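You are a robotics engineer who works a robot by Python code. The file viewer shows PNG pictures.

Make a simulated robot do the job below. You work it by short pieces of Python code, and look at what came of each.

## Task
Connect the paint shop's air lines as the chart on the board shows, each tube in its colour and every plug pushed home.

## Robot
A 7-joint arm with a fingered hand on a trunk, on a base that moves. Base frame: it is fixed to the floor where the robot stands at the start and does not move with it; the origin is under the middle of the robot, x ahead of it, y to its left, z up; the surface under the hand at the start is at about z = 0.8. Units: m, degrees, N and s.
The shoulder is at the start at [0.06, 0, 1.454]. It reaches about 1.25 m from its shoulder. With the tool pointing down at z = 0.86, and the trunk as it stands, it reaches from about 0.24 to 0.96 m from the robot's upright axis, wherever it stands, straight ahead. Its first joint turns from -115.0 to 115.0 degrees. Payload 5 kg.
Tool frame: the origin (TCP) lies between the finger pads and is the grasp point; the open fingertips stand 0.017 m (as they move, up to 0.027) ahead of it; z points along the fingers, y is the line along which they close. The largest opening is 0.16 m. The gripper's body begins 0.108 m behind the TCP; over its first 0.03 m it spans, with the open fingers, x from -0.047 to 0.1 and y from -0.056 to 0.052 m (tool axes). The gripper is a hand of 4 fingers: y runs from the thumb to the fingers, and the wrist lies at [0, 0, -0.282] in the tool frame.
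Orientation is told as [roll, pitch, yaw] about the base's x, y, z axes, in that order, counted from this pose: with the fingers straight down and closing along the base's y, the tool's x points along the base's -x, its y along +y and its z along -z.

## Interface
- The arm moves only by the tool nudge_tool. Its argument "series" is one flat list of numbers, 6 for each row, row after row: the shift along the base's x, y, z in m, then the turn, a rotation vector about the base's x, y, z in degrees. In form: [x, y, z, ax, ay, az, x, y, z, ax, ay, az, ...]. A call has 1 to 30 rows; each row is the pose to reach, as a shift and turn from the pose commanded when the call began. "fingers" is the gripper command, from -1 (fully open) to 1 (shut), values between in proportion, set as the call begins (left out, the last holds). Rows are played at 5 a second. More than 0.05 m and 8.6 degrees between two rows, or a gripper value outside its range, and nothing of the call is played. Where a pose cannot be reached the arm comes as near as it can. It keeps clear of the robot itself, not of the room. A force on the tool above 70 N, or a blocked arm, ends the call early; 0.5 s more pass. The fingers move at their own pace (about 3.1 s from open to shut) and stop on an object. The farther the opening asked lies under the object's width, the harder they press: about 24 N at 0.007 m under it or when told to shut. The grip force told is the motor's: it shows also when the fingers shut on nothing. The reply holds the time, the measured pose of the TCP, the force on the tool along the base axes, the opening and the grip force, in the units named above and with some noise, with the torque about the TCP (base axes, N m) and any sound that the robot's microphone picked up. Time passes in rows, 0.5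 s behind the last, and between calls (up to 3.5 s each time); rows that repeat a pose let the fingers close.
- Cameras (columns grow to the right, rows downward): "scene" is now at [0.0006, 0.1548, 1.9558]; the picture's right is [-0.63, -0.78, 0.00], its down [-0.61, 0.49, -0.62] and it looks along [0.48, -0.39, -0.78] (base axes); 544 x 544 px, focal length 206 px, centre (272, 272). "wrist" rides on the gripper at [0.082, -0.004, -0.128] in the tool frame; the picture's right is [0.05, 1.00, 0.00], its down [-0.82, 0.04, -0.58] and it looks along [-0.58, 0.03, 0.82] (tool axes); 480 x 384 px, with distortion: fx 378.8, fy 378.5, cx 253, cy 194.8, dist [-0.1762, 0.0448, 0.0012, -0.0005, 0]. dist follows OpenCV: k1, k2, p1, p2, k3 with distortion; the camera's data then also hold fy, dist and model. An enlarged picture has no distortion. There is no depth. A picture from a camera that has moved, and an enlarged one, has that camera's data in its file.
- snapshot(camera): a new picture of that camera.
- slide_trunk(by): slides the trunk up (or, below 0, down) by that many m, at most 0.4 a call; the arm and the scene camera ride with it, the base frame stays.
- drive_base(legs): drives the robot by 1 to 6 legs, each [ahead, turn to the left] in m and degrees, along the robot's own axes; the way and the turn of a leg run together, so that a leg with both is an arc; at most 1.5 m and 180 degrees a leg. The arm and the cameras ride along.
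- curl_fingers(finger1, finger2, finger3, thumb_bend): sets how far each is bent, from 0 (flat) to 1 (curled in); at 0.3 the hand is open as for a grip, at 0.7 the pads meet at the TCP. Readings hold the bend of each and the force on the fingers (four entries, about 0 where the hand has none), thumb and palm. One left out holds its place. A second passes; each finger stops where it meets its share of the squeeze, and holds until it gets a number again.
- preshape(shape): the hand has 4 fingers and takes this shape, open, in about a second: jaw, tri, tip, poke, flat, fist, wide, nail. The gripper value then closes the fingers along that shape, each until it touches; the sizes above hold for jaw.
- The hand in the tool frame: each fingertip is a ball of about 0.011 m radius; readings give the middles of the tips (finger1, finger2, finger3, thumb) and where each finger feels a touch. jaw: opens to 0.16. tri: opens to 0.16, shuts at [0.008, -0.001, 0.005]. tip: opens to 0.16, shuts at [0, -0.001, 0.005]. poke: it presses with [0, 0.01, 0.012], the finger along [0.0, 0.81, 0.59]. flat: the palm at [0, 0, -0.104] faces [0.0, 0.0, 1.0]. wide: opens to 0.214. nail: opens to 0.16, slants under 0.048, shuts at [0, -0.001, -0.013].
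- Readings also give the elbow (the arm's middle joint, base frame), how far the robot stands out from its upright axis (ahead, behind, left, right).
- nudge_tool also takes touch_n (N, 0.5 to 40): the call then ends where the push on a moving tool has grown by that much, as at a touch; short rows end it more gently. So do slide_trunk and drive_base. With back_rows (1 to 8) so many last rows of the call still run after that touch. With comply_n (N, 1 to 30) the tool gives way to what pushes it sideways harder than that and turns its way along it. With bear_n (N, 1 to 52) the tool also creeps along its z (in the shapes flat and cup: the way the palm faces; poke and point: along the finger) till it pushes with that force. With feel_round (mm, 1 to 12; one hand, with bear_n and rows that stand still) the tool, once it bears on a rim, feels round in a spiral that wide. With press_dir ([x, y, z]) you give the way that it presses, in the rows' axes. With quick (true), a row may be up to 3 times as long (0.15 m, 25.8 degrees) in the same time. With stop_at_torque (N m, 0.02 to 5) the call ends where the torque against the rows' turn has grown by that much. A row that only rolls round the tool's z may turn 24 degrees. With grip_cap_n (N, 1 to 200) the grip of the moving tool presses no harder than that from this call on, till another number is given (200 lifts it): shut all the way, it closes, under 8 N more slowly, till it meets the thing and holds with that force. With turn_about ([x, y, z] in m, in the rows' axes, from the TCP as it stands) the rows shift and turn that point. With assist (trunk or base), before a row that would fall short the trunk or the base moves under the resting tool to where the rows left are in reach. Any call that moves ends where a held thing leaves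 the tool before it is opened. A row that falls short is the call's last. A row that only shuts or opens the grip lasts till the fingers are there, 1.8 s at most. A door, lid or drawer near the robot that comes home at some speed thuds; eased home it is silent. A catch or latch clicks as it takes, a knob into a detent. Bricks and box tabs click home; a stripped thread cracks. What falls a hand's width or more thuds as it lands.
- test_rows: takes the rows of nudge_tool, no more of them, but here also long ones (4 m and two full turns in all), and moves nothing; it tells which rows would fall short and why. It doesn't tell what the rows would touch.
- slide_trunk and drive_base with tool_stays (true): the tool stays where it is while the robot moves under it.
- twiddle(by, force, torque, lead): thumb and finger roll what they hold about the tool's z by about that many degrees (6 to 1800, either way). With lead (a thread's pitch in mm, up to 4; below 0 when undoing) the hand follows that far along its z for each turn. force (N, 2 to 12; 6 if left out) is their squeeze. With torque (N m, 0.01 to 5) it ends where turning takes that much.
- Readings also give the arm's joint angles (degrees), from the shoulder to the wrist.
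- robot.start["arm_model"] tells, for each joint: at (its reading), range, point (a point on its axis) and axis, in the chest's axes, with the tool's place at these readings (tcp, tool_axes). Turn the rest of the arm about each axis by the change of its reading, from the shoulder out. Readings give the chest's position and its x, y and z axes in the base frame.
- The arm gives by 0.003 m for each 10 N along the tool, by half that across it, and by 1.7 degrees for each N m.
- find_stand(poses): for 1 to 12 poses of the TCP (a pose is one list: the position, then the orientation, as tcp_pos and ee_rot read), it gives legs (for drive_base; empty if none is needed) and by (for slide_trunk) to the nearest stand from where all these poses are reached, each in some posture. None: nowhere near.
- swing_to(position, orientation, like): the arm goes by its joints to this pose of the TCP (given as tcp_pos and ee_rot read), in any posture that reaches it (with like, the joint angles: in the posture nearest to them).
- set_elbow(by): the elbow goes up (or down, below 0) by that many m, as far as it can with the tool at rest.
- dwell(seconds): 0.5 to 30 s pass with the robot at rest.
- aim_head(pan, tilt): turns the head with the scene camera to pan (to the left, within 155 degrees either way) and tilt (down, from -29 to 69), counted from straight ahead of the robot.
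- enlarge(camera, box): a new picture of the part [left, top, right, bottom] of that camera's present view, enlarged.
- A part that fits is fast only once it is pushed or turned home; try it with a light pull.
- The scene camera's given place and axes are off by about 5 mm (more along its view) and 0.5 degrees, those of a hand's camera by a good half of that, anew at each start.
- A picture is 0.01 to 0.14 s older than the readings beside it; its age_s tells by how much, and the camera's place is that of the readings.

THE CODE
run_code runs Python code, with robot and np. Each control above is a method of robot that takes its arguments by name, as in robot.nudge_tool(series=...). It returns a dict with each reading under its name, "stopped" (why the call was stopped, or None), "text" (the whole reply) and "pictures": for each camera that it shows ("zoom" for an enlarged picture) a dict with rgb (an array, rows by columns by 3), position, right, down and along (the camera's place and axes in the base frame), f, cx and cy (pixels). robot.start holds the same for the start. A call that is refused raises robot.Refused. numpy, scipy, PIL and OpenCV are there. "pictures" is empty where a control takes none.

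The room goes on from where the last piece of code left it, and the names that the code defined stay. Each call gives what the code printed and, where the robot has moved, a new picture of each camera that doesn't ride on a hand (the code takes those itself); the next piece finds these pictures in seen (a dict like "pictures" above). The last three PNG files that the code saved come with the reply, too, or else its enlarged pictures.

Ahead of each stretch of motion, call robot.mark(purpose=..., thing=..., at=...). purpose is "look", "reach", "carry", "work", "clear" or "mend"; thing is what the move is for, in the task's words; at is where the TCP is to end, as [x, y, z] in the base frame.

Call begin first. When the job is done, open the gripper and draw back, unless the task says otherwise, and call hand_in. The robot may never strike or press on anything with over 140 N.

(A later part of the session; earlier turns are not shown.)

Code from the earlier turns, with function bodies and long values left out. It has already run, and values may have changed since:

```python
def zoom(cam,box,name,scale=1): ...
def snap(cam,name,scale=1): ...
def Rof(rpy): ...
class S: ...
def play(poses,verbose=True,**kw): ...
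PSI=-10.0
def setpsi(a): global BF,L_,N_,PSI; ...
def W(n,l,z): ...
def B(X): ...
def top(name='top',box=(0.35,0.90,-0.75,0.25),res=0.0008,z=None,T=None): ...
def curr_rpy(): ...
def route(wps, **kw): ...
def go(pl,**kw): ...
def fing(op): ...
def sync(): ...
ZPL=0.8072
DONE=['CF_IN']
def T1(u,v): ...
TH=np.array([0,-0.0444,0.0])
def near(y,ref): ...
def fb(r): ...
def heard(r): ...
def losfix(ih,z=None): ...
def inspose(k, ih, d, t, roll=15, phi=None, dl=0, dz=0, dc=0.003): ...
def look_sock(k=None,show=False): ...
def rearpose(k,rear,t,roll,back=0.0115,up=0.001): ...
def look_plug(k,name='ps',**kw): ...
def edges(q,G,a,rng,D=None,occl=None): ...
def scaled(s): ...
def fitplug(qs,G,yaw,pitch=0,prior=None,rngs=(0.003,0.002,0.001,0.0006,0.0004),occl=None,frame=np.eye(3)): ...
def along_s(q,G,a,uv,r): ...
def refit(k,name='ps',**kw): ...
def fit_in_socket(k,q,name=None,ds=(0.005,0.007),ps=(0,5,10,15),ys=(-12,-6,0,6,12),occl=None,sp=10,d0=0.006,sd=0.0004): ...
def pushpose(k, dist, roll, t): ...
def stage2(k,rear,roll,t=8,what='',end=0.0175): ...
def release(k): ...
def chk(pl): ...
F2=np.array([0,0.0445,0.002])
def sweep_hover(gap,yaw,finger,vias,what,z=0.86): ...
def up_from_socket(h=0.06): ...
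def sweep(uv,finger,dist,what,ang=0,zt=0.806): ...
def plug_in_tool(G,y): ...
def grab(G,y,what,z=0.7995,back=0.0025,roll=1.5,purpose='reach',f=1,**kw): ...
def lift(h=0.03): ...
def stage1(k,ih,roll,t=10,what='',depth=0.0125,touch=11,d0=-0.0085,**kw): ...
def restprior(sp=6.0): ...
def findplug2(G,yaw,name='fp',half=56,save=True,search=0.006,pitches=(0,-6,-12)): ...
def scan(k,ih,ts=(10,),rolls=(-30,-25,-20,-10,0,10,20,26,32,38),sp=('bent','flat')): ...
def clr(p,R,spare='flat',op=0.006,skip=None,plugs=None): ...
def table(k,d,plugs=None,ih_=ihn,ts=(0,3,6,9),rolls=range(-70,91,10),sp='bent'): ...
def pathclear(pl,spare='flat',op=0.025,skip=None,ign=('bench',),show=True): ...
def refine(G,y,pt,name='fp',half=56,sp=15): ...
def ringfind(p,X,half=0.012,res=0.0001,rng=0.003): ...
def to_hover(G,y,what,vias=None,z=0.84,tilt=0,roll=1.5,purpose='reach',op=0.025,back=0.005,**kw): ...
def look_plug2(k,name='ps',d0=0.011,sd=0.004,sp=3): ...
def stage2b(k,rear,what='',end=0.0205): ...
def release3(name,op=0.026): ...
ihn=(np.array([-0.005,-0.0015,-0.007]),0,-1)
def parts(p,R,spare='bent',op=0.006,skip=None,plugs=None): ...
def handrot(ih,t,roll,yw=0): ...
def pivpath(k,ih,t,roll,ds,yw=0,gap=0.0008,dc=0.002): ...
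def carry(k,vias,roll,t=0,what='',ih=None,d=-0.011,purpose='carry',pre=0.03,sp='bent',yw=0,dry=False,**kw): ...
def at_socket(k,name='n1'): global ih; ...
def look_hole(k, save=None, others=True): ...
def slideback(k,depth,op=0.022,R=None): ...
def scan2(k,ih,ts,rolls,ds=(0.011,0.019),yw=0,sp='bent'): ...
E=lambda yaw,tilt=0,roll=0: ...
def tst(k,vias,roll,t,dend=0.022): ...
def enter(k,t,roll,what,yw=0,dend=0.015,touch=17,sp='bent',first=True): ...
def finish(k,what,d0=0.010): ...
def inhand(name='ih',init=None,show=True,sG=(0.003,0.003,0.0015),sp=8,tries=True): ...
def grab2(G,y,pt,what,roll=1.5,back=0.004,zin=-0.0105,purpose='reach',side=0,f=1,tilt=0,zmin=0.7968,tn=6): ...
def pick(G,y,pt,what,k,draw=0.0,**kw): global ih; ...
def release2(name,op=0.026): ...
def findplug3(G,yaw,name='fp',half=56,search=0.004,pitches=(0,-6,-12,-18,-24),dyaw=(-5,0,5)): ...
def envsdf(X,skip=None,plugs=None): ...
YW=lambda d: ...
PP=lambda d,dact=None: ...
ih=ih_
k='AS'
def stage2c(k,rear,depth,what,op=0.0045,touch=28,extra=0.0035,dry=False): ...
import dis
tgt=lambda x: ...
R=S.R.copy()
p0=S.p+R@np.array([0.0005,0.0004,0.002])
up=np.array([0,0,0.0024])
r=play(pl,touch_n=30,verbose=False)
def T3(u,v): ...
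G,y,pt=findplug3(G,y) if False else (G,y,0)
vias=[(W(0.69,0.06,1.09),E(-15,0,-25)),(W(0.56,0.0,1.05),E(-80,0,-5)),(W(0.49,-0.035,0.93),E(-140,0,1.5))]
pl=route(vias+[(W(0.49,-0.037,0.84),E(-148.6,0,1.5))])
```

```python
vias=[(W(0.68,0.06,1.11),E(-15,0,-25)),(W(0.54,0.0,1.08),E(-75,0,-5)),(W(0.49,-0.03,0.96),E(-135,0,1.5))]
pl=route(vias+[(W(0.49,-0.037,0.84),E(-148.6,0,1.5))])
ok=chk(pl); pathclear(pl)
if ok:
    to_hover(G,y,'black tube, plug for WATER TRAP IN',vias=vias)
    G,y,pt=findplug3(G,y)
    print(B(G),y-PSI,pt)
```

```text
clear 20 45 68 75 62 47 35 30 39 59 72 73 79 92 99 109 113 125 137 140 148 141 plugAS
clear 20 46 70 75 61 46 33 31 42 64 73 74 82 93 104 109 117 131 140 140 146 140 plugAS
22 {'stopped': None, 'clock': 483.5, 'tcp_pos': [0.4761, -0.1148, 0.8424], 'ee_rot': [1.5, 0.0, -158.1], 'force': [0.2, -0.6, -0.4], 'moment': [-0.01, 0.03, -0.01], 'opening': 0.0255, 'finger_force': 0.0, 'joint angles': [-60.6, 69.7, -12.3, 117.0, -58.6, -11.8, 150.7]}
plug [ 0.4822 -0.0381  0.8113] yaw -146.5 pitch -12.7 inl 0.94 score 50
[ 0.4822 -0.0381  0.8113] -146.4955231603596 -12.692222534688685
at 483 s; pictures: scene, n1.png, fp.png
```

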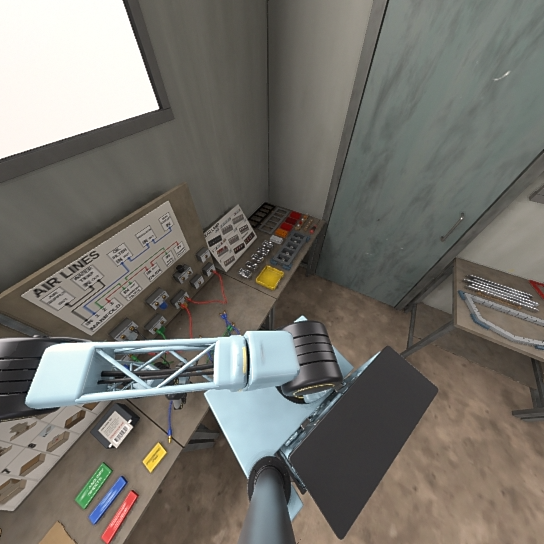

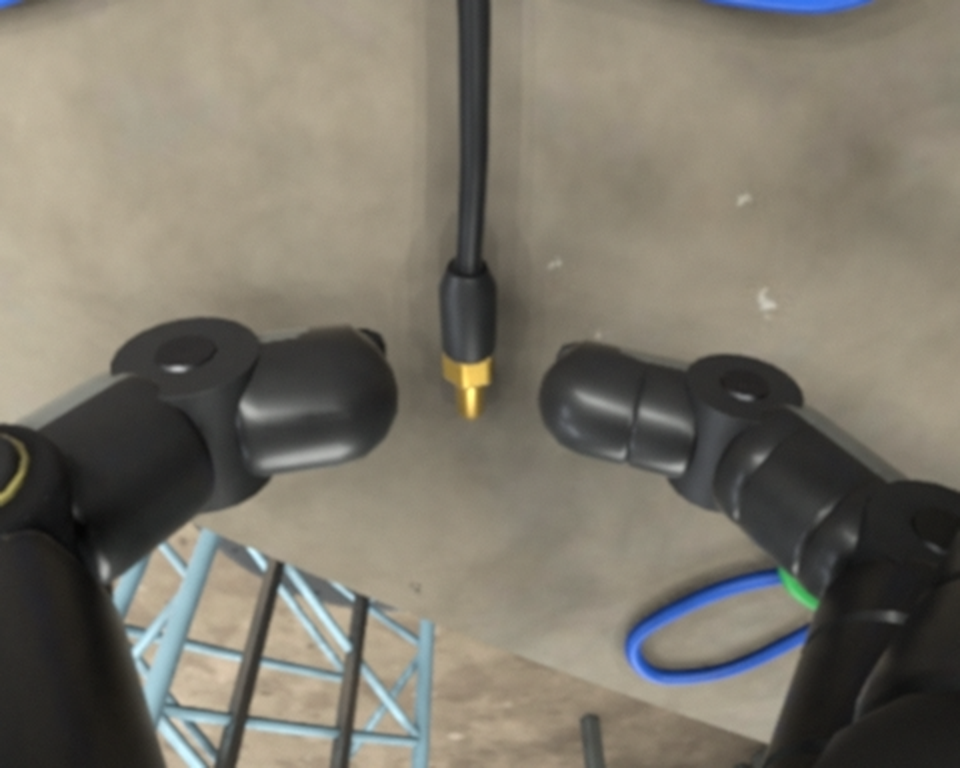

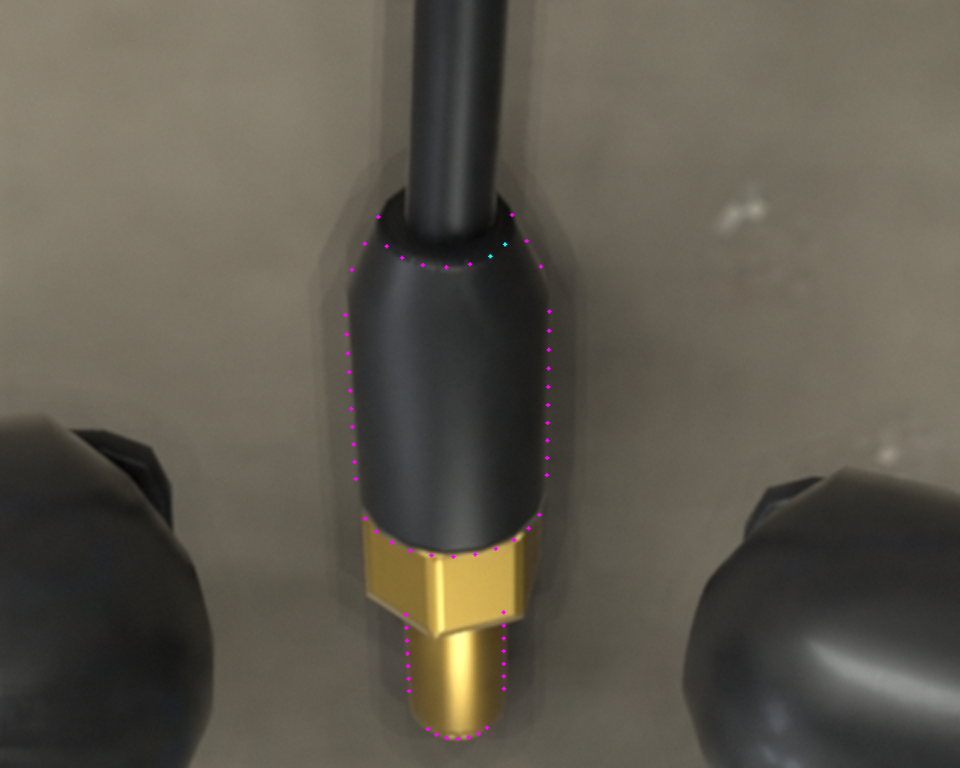

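```python
k='WT_IN'
ok=pick(G,y,pt,'black tube, plug for WATER TRAP IN',k)
print(ok,ih)
```

```text
{'stopped': None, 'tcp_pos': [0.4736, -0.1183, 0.8006], 'force': [0.3, 0.3, -0.7], 'opening': 0.0255, 'finger_force': 0.0, 'finger forces': [0.0, 0.1, 0.1, 0.0, 0.1, 0.1], 'bend': [0.01, 0.69, 0.01, 0.54], 'touch': None}
plug in tool [ -5.3  -2.9 -11.8]
{'stopped': None, 'tcp_pos': [0.4749, -0.1185, 0.802], 'force': [0.3, -1.4, 2.6], 'opening': 0.0085, 'finger_force': 24.1, 'finger forces': [1.2, 20.0, 1.8, 0.0, 19.8, 0.1], 'bend': [0.14, 0.74, 0.13, 0.58], 'touch': [[0.0304, 0.1098, 0.0061], [0.0008, 0.0048, -0.0146], [-0.0299, 0.1105, 0.0045], [-0.0003, -0.0089, -0.0153]]}
expected in hand [ -5.   -3.8 -10.6] [ -0.2 -12.4]
in hand G [ -5.5  -2.4 -11.5] yaw -0.8 pitch -13.8 inl 0.87 score 29 scale 0.999
{'stopped': None, 'tcp_pos': [0.4749, -0.1184, 0.8257], 'force': [-0.1, 0.4, 0.1], 'opening': 0.0085, 'finger_force': 24.0, 'finger forces': [0.0, 19.9, 0.1, 0.1, 19.8, 0.0], 'bend': [0.22, 0.74, 0.21, 0.58], 'touch': [None, [0.0007, 0.0052, -0.0129], None, [0.0006, -0.0093, -0.0147]]}
in hand G [ -5.2  -2.4 -11.9] yaw -0.6 pitch -13.7 inl 0.92 score 32 scale 1.002
good grip
True (array([-0.0052, -0.0024, -0.0119]), np.float64(-0.6206459941444292), np.float64(-13.742075243531907))
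at 489 s; pictures: scene, ih.png
```

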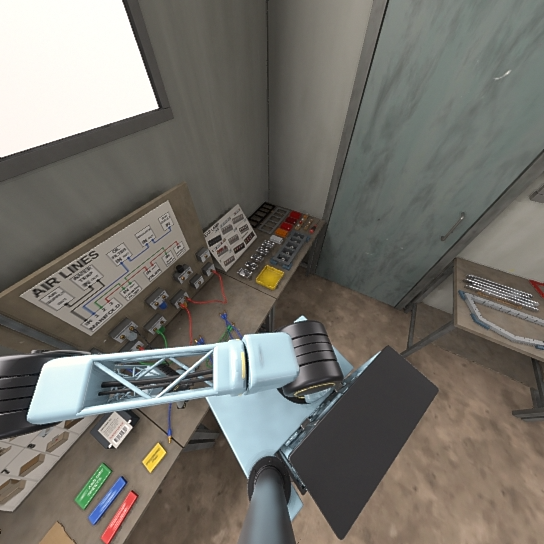

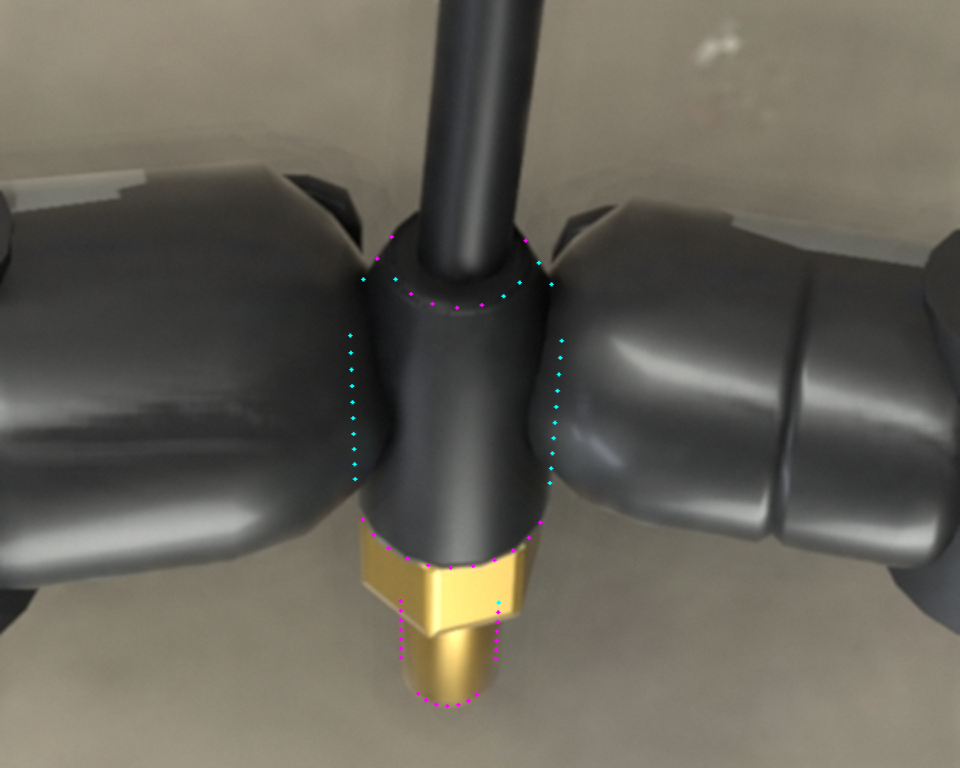

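```python
for yw in (0,3):
    print('yw',yw)
    scan2(k,ih,(-3,0,3),(-65,-60,-55,-50,-45,-40,-35,-30,-20),ds=(0.0,0.011,0.019,0.022),yw=yw)
p_,R_=pivpath(k,ih,0,-50,[0.019])[0]
print(parts(p_,R_,'bent',0.008,skip=k))
```

```text
yw 0
WT_IN t -3 -65:-10/-10/-10/-10 -60:-1/-1/-1/-2 -55:7/7/2/-1 -50:10/8/1/-2 -45:13/7/-0/-3 -40:14/6/-1/-4 -35:13/4/-3/-6 -30:10/3/-5/-8 -20:3/-0/-7/-10
WT_IN t 0 -65:-10/-10/-10/-10 -60:-1/-1/-1/-1 -55:8/8/5/2 -50:11/10/3/0 -45:13/9/1/-1 -40:14/7/-0/-3 -35:11/6/-2/-5 -30:8/4/-4/-7 -20:1/-0/-8/-10
WT_IN t 3 -65:-8/-10/-10/-10 -60:-1/-1/-1/-1 -55:9/8/7/4 -50:12/11/5/2 -45:14/11/3/0 -40:12/9/1/-2 -35:9/7/-1/-4 -30:6/4/-3/-6 -20:-0/-2/-8/-10
yw 3
WT_IN t -3 -65:-9/-9/-10/-10 -60:1/0/-1/-2 -55:8/8/6/3 -50:11/11/5/2 -45:14/11/4/1 -40:15/10/2/-0 -35:12/9/1/-2 -30:9/8/-0/-3 -20:2/1/-2/-5
WT_IN t 0 -65:-8/-9/-10/-10 -60:1/0/-1/-1 -55:9/9/7/5 -50:12/12/7/4 -45:15/13/5/2 -40:13/12/4/1 -35:10/10/2/-1 -30:7/7/1/-2 -20:0/-0/-3/-6
WT_IN t 3 -65:-6/-9/-11/-11 -60:2/-0/-1/-1 -55:11/9/7/7 -50:13/12/9/6 -45:14/14/7/4 -40:11/12/5/2 -35:8/9/3/1 -30:5/6/1/-1 -20:-2/-1/-3/-6
f2-bossWT_IN 11  th-bossWT_IN 11  f3-boxAS 3
at 489 s; pictures: none, as the robot has not moved
```

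```python
sync()
vias=[(W(0.49,-0.05,0.95),E(-125,-3)),(W(0.52,-0.06,1.08),E(-75,-8,-8)),(W(0.63,-0.06,1.09),E(-15,-10,-42))]
ok=tst(k,vias,-52,1)
print(ok)
if ok:
    carry(k,vias,-52,t=1,yw=2,what='black tube, plug for WATER TRAP IN',ih=ih,step=0.04)
    at_socket(k)
```

```text
every row is in reach
clear 31 68 105 138 138 141 131 120 112 110 105 101 100 101 91 81 73 66 58 41 27 17 13 plugAS
23 {'stopped': None, 'clock': 494.4, 'tcp_pos': [0.7216, -0.1916, 1.0415], 'ee_rot': [-52.5, -6.9, 4.1], 'force': [-0.6, -0.1, -0.8], 'moment': [-0.01, -0.05, -0.01], 'opening': 0.0084, 'finger_force': 24.2, 'joint angles': [-34.0, 72.0, 29.9, 86.0, -84.0, 82.9, -14.6]}
{'stopped': None, 'tcp_pos': [0.7216, -0.1916, 1.0415], 'force': [-0.6, -0.1, -0.8], 'opening': 0.0084, 'finger_force': 24.2, 'finger forces': [0.0, 20.0, 0.0, 0.1, 19.8, 0.0], 'bend': [0.27, 0.74, 0.27, 0.58], 'touch': [None, [-0.0002, 0.0055, -0.0138], None, [0.0003, -0.0079, -0.0146]]}
holes [('WT_IN', 0.6, [1.0, 2.2])] offset [0.9 0.6 1.9]
in hand G [ -4.7  -2.3 -12.5] yaw -1.3 pitch -12.9 inl 0.84 score 30 scale 0.992
tip from mouth (n,l,z) mm [-13.5  -0.9   0.7] plug yaw 2.4 pitch -0.1
at 494 s; pictures: scene, ih.png, n1.png
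```

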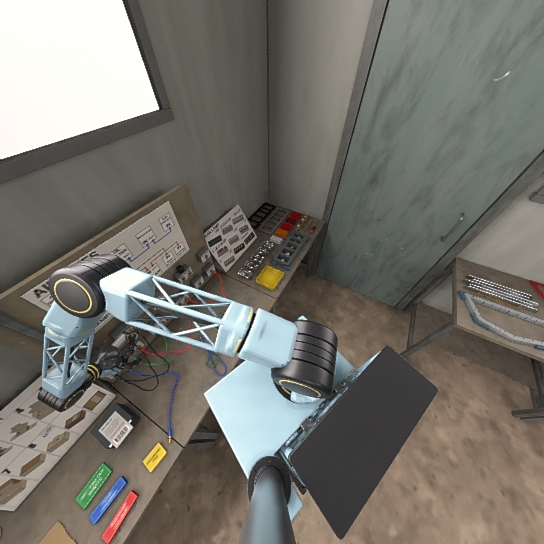

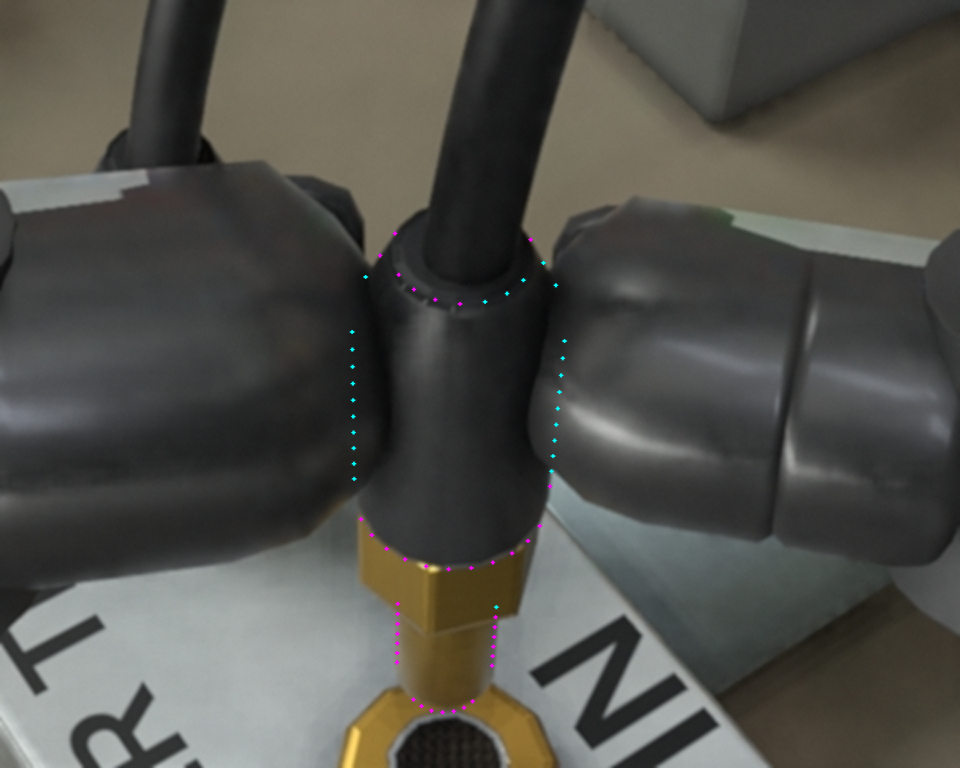

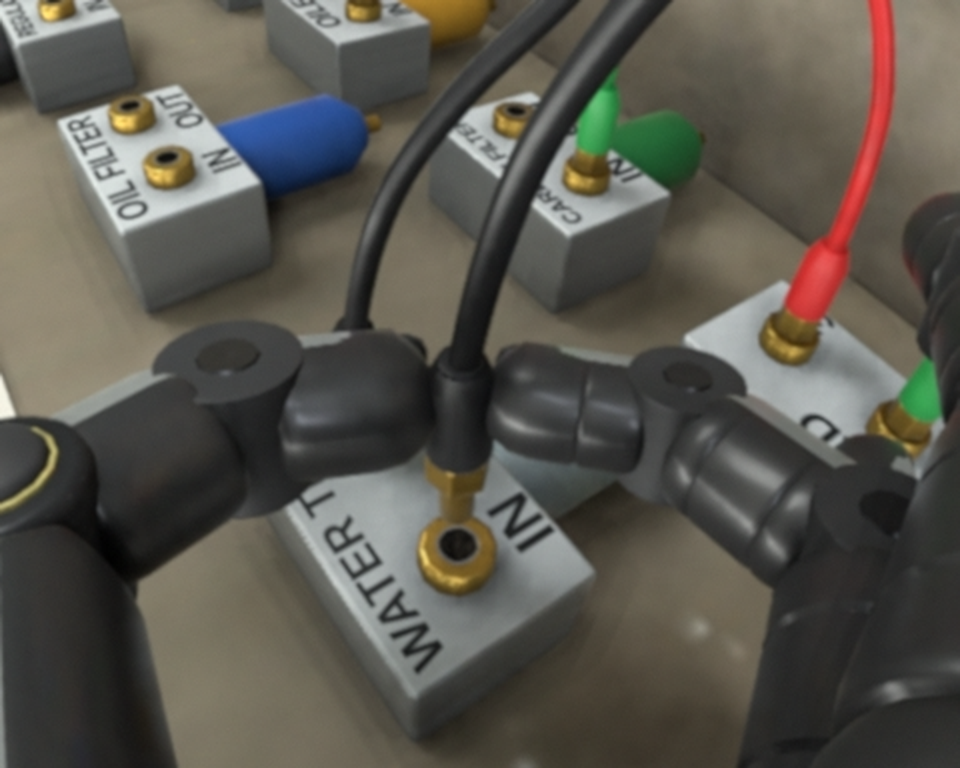

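```python
print(ih)
r=enter(k,0.5,-52,'black plug into WATER TRAP IN',yw=1.5,dend=0.0245,touch=25)
```

```text
(array([-0.0047, -0.0023, -0.0125]), np.float64(-1.2583867923563619), np.float64(-12.931821362550203))
holes [('WT_IN', 0.39, [0.5, -0.3])] offset [ 0.1  0.5 -0.3]
tip from mouth (n,l,z) mm [-2.4 -1.2  1.1] plug yaw 1.4 pitch -0.7
clear 11 11 11 11 11 11 11 10 10 10 10 9 7 5 boxAS
{'stopped': None, 'tcp_pos': [0.7384, -0.1932, 1.0421], 'force': [-1.5, 0.4, -0.2], 'opening': 0.0084, 'finger_force': 23.9, 'finger forces': [0.0, 20.3, 0.0, 0.0, 19.7, 0.0], 'bend': [0.27, 0.74, 0.27, 0.58], 'touch': [None, [0.0002, 0.0054, -0.0141], None, [0.0002, -0.0079, -0.0147]]}
{'stopped': None, 'tcp_pos': [0.7513, -0.1938, 1.0413], 'force': [-18.9, 1.1, 2.5], 'opening': 0.0087, 'finger_force': 23.7, 'finger forces': [0.0, 20.7, 0.0, 0.1, 23.1, 0.1], 'bend': [0.27, 0.74, 0.27, 0.88], 'touch': [None, [-0.0003, 0.0045, -0.014], None, [-0.0002, -0.0079, -0.0145]]}
['heard: snap']
at 499 s; pictures: scene, n2.png
```

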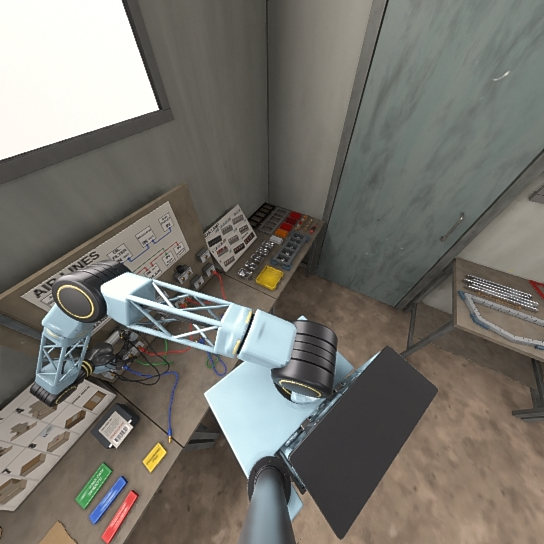

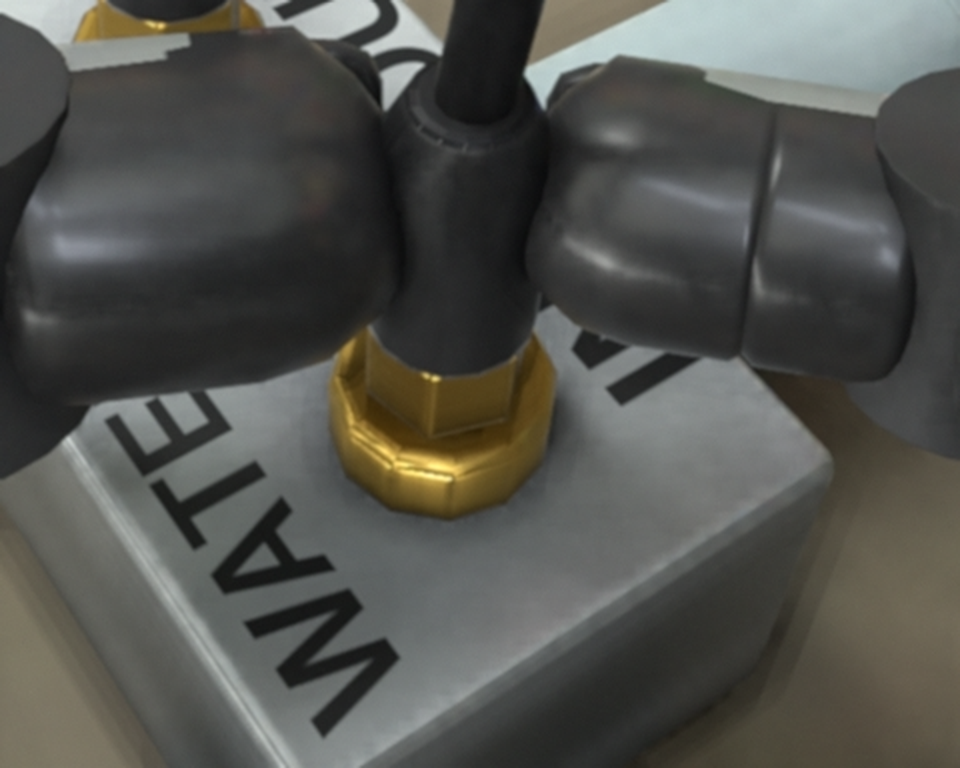

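```python
DONE.append('WT_IN')
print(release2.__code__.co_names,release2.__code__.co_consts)
p_,R_=S.p.copy(),S.R.copy()
for b,u in [(0.004,0),(0.01,0),(0.02,0),(0.03,0),(0.02,0.01),(0.03,0.02),(0.05,0.02),(0.07,0.02),(0.1,0.03)]:
    q=p_-N_*b-R_[:,2]*u
    print(b,u,'flat',parts(q,R_,'flat',0.024,skip=k),'| bent',parts(q,R_,'bent',0.016,skip=k))
```

```text
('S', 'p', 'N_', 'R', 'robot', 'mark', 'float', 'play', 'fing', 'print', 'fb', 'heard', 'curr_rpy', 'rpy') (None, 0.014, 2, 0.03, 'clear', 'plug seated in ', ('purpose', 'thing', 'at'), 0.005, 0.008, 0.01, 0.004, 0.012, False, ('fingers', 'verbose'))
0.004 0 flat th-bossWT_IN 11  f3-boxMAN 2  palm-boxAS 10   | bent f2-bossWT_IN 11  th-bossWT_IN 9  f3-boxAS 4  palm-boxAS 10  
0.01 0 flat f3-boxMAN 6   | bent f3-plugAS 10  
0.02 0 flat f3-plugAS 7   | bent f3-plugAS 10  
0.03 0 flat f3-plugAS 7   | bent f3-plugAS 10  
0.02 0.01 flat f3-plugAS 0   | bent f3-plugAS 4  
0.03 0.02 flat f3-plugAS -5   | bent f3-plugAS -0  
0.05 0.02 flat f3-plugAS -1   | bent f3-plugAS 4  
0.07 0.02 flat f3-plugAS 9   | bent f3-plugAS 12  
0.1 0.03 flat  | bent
at 499 s; pictures: none, as the robot has not moved
```

```python
U=np.array([0,0,1.])
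def RQ(b,u,up,l=0): return p_-N_*b-R_[:,2]*u+U*up+L_*l
wp=[RQ(0.005,0,0),RQ(0.009,0,0),RQ(0.016,0,0),RQ(0.028,0.002,0.0),RQ(0.042,0.008,0.001),RQ(0.055,0.014,0.005),RQ(0.07,0.018,0.018),RQ(0.085,0.018,0.04)]
for q in wp: print(parts(q,R_,'flat',0.026,skip=k))
snap('wrist','w1',2)
```

```text
f3-boxMAN 2  palm-boxAS 11  
f3-boxMAN 5  
f3-plugAS 7  
f3-plugAS 6  
f3-plugAS 6  
f3-plugAS 4  
f3-plugAS 9
at 499 s; pictures: w1.png
```

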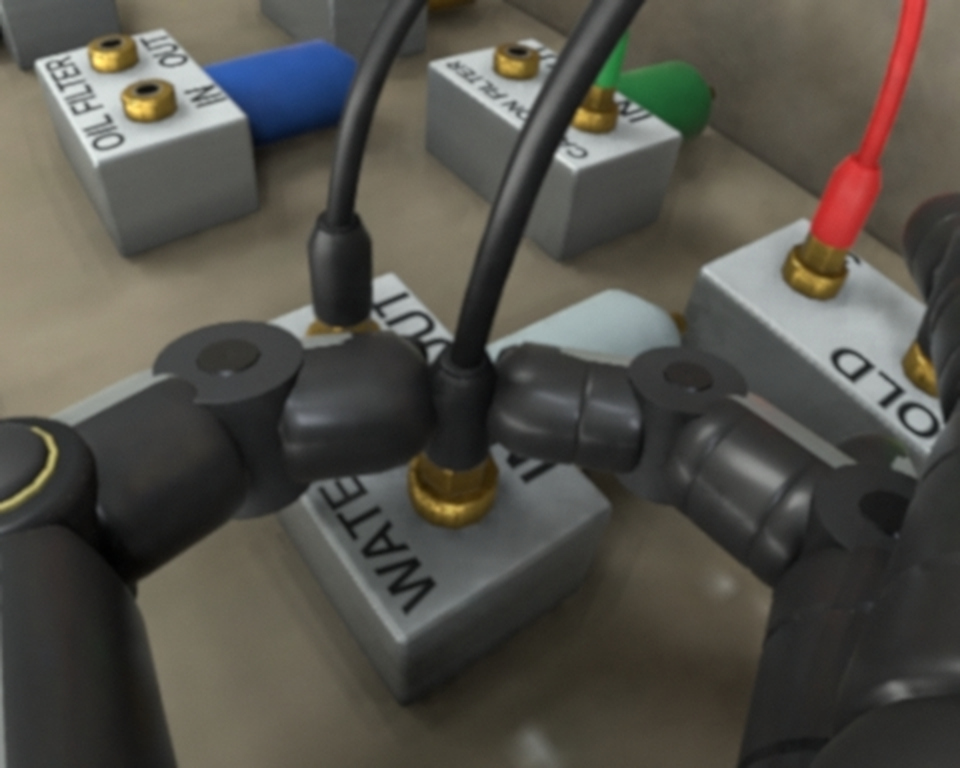

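```python
robot.mark(purpose='clear',thing='black plug seated in WATER TRAP IN',at=list(map(float,wp[-1])))
r=play([(q,R_) for q in [RQ(0.004,0,0)]+wp],fingers=fing(0.026),touch_n=None,verbose=False) if False else play([(q,R_) for q in [RQ(0.004,0,0)]+wp],fingers=fing(0.026),verbose=False)
print(fb(r),heard(r))
snap('wrist','w1',2)
top('t0')
```

```text
{'stopped': None, 'tcp_pos': [0.6739, -0.1651, 1.0925], 'force': [0.6, 0.7, -0.2], 'opening': 0.027, 'finger_force': 0.1, 'finger forces': [0.1, 0.0, 0.0, 0.0, 0.0, 0.0], 'bend': [0.02, 0.69, 0.01, 0.54], 'touch': None} None
at 502 s; pictures: scene, w1.png, t0.png
```

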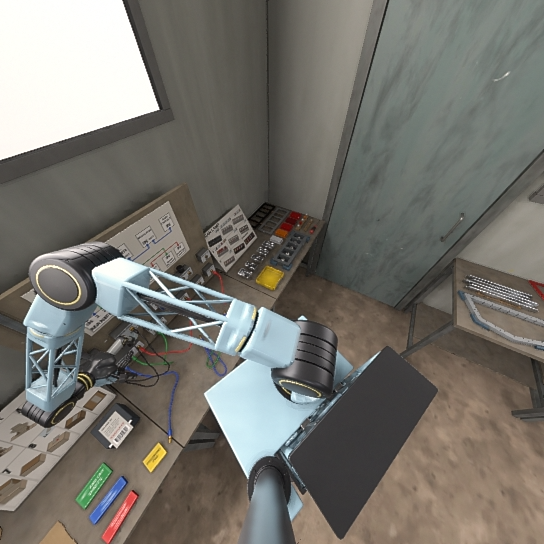

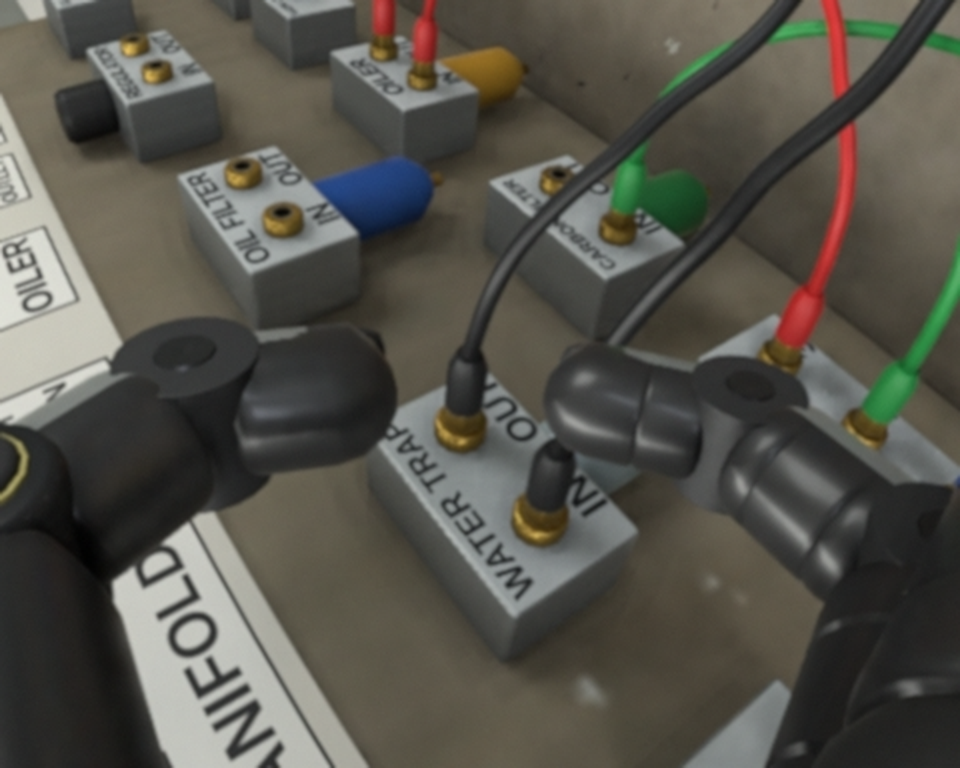

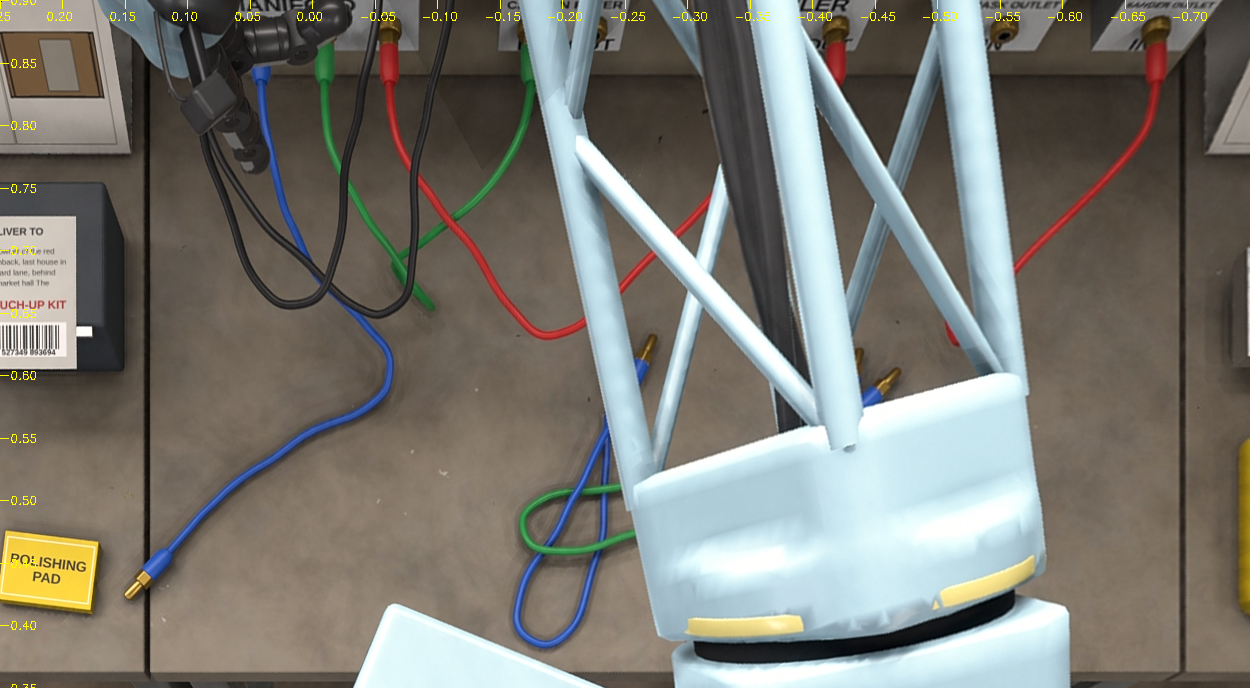

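```python
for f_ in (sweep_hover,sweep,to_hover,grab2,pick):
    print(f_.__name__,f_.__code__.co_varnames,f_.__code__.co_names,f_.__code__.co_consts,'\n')
import io,contextlib
def short(f):
    out=[]
    for i in dis.get_instructions(f):
        if i.opname in('RESUME','PUSH_NULL','POP_TOP'): continue
        a=i.argrepr.replace(' + NULL|self','').replace(' + NULL','')
        if i.opname.startswith('STORE'): out.append('->'+a+';')
        elif i.opname.startswith('CALL'): out.append('()')
        elif i.opname=='BINARY_SUBSCR': out.append('[]')
        elif i.opname.startswith('BUILD'): out.append('B%s'%i.arg)
        elif 'JUMP' in i.opname: out.append('J')
        elif i.opname=='UNARY_NEGATIVE': out.append('neg')
        else: out.append(a)
    return ' '.join(out)
print(short(sweep_hover)); print(); print(short(sweep))
```

```text
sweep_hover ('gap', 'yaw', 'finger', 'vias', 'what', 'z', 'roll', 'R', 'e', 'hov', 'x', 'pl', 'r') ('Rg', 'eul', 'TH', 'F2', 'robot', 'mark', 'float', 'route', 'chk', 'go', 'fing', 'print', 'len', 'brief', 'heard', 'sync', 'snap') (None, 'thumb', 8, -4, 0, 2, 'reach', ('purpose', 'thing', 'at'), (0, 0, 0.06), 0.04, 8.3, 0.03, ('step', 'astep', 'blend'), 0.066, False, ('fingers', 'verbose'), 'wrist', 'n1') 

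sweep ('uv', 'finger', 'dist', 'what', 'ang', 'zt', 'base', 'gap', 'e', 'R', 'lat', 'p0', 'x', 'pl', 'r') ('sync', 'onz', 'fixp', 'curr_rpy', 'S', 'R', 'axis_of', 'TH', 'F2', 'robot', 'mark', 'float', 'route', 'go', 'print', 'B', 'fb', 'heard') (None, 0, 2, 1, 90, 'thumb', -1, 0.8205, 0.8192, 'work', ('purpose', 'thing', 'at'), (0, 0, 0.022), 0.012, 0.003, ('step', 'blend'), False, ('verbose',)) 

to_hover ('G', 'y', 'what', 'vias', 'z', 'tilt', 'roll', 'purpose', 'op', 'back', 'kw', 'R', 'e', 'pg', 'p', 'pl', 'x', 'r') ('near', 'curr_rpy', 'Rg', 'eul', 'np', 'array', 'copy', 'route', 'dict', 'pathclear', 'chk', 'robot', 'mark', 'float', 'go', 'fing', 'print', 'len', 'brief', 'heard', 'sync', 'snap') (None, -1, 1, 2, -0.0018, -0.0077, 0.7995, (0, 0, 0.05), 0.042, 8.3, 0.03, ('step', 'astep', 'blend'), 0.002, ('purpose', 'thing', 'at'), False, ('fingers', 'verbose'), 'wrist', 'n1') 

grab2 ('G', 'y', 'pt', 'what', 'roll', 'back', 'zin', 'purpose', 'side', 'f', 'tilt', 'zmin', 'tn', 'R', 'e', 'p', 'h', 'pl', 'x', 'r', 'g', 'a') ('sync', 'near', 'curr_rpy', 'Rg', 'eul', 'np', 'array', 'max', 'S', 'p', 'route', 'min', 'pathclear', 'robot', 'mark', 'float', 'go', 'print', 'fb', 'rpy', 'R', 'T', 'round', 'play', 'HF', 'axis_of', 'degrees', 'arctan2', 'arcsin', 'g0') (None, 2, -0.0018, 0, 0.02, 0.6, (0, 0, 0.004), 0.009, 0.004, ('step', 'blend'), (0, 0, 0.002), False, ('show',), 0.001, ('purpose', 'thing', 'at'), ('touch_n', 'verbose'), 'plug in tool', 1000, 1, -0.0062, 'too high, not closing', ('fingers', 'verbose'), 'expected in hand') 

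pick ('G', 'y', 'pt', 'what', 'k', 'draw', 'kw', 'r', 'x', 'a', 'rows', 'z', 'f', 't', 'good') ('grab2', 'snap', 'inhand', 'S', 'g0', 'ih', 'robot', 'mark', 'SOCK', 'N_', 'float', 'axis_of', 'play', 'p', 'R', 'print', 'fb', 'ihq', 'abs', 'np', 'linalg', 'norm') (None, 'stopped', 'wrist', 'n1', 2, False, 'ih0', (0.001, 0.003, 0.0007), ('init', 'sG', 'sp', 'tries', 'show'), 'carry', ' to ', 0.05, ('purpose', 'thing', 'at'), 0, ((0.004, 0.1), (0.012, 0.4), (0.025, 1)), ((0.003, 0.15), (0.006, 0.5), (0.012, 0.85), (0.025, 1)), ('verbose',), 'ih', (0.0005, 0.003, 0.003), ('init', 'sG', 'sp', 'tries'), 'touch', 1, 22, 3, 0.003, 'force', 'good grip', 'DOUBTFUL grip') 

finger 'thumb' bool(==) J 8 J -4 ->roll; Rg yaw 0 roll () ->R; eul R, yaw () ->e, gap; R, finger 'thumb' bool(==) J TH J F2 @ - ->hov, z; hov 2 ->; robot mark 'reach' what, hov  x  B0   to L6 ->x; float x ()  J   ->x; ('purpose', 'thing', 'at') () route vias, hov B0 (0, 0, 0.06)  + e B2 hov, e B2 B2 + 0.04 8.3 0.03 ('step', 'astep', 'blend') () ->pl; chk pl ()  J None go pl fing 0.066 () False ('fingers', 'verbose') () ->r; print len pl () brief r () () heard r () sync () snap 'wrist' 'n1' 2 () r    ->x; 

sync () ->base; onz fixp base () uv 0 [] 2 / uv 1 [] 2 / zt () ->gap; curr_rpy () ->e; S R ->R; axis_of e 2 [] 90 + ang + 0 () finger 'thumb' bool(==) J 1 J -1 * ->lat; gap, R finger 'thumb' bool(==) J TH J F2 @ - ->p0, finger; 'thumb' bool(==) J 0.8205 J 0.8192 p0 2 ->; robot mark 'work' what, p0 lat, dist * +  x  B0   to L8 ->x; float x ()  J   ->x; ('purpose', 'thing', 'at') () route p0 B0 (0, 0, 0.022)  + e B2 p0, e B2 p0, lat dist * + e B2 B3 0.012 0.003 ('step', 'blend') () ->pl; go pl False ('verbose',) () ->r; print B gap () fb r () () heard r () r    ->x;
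at 502 s; pictures: none, as the robot has not moved
```

```python
print(TH,F2)
sync()
def thumbpose(X,yaw,roll,zb):
    e=E(yaw,0,roll); R=Rof(e)
    p=np.array([X[0],X[1],zb+0.011])-R@TH
    return p,e
gap=W(0.498,-0.305,0.81)
for yaw in (-170,):
    p1,e1=thumbpose(gap,yaw,18,0.84)
    vias=[(W(0.63,-0.10,1.13),E(-5,-5,-30)),(W(0.53,-0.24,1.08),E(-80,0,0)),(p1+np.array([0,0,0.07]),E(yaw+20,0,15))]
    pl=route(vias+[(p1,e1)],step=0.042,astep=8.3,blend=0.03)
    print(len(pl),chk(pl)); pathclear(pl,'flat',0.066)
    print(B(p1))
    p2,_=thumbpose(gap,yaw,18,0.802); p3,_=thumbpose(W(0.595,-0.305,0.81),yaw,18,0.802)
    R=Rof(e1)
    for nm,q in (('f2',F2),('f1',np.array([0.03,0.123,-0.012])),('f3',np.array([-0.03,0.123,-0.012]))):
        print(nm,B(p2+R@q),B(p3+R@q))
    pl=route(vias+[(p1,e1),(p2,e1),(p3,e1)],step=0.045,astep=8.3,blend=0.01); print(len(pl),chk(pl))
```

```text
[ 0.     -0.0444  0.    ] [0.     0.0445 0.002 ]
26 True
clear 25 40 59 77 74 61 53 54 52 58 75 87 99 116 132 134 136 141 142 141 139 145 154 162 156 150 plugAS
[ 0.5053 -0.3466  0.8647]
f2 [ 0.5128 -0.3889  0.8386] [ 0.6098 -0.3889  0.8386]
f1 [ 0.5545 -0.4529  0.8761] [ 0.6515 -0.4529  0.8761]
f3 [ 0.4955 -0.4633  0.8761] [ 0.5925 -0.4633  0.8761]
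29 True
at 502 s; pictures: scene
```

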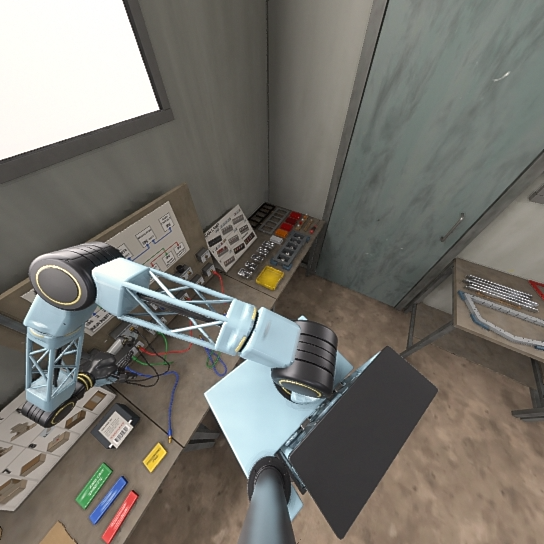

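```python
pl=route(vias+[(p1,e1)],step=0.042,astep=8.3,blend=0.03)
robot.mark(purpose='reach',thing='green tube, to draw one plug clear',at=list(map(float,p1)))
r=go(pl,fingers=fing(0.066))
sync(); q=snap('wrist','n1',2); print(r['fingertips'])
top('t0')
```

```text
{'stopped': None, 'clock': 508.7, 'tcp_pos': [0.4382, -0.4271, 0.8654], 'ee_rot': [17.9, 0.0, -179.4], 'force': [-0.3, -0.1, -0.6], 'moment': [0.01, 0.0, 0.01], 'opening': 0.0654, 'finger_force': 0.0, 'joint angles': [19.1, 80.7, 36.3, 123.2, -120.8, 58.8, 172.0]}
[[0.0298, 0.1224, -0.0129], [0.0003, 0.0437, 0.0019], [-0.0298, 0.124, -0.0143], [0.0007, -0.0448, 0.0002]]
at 509 s; pictures: scene, n1.png, t0.png
```

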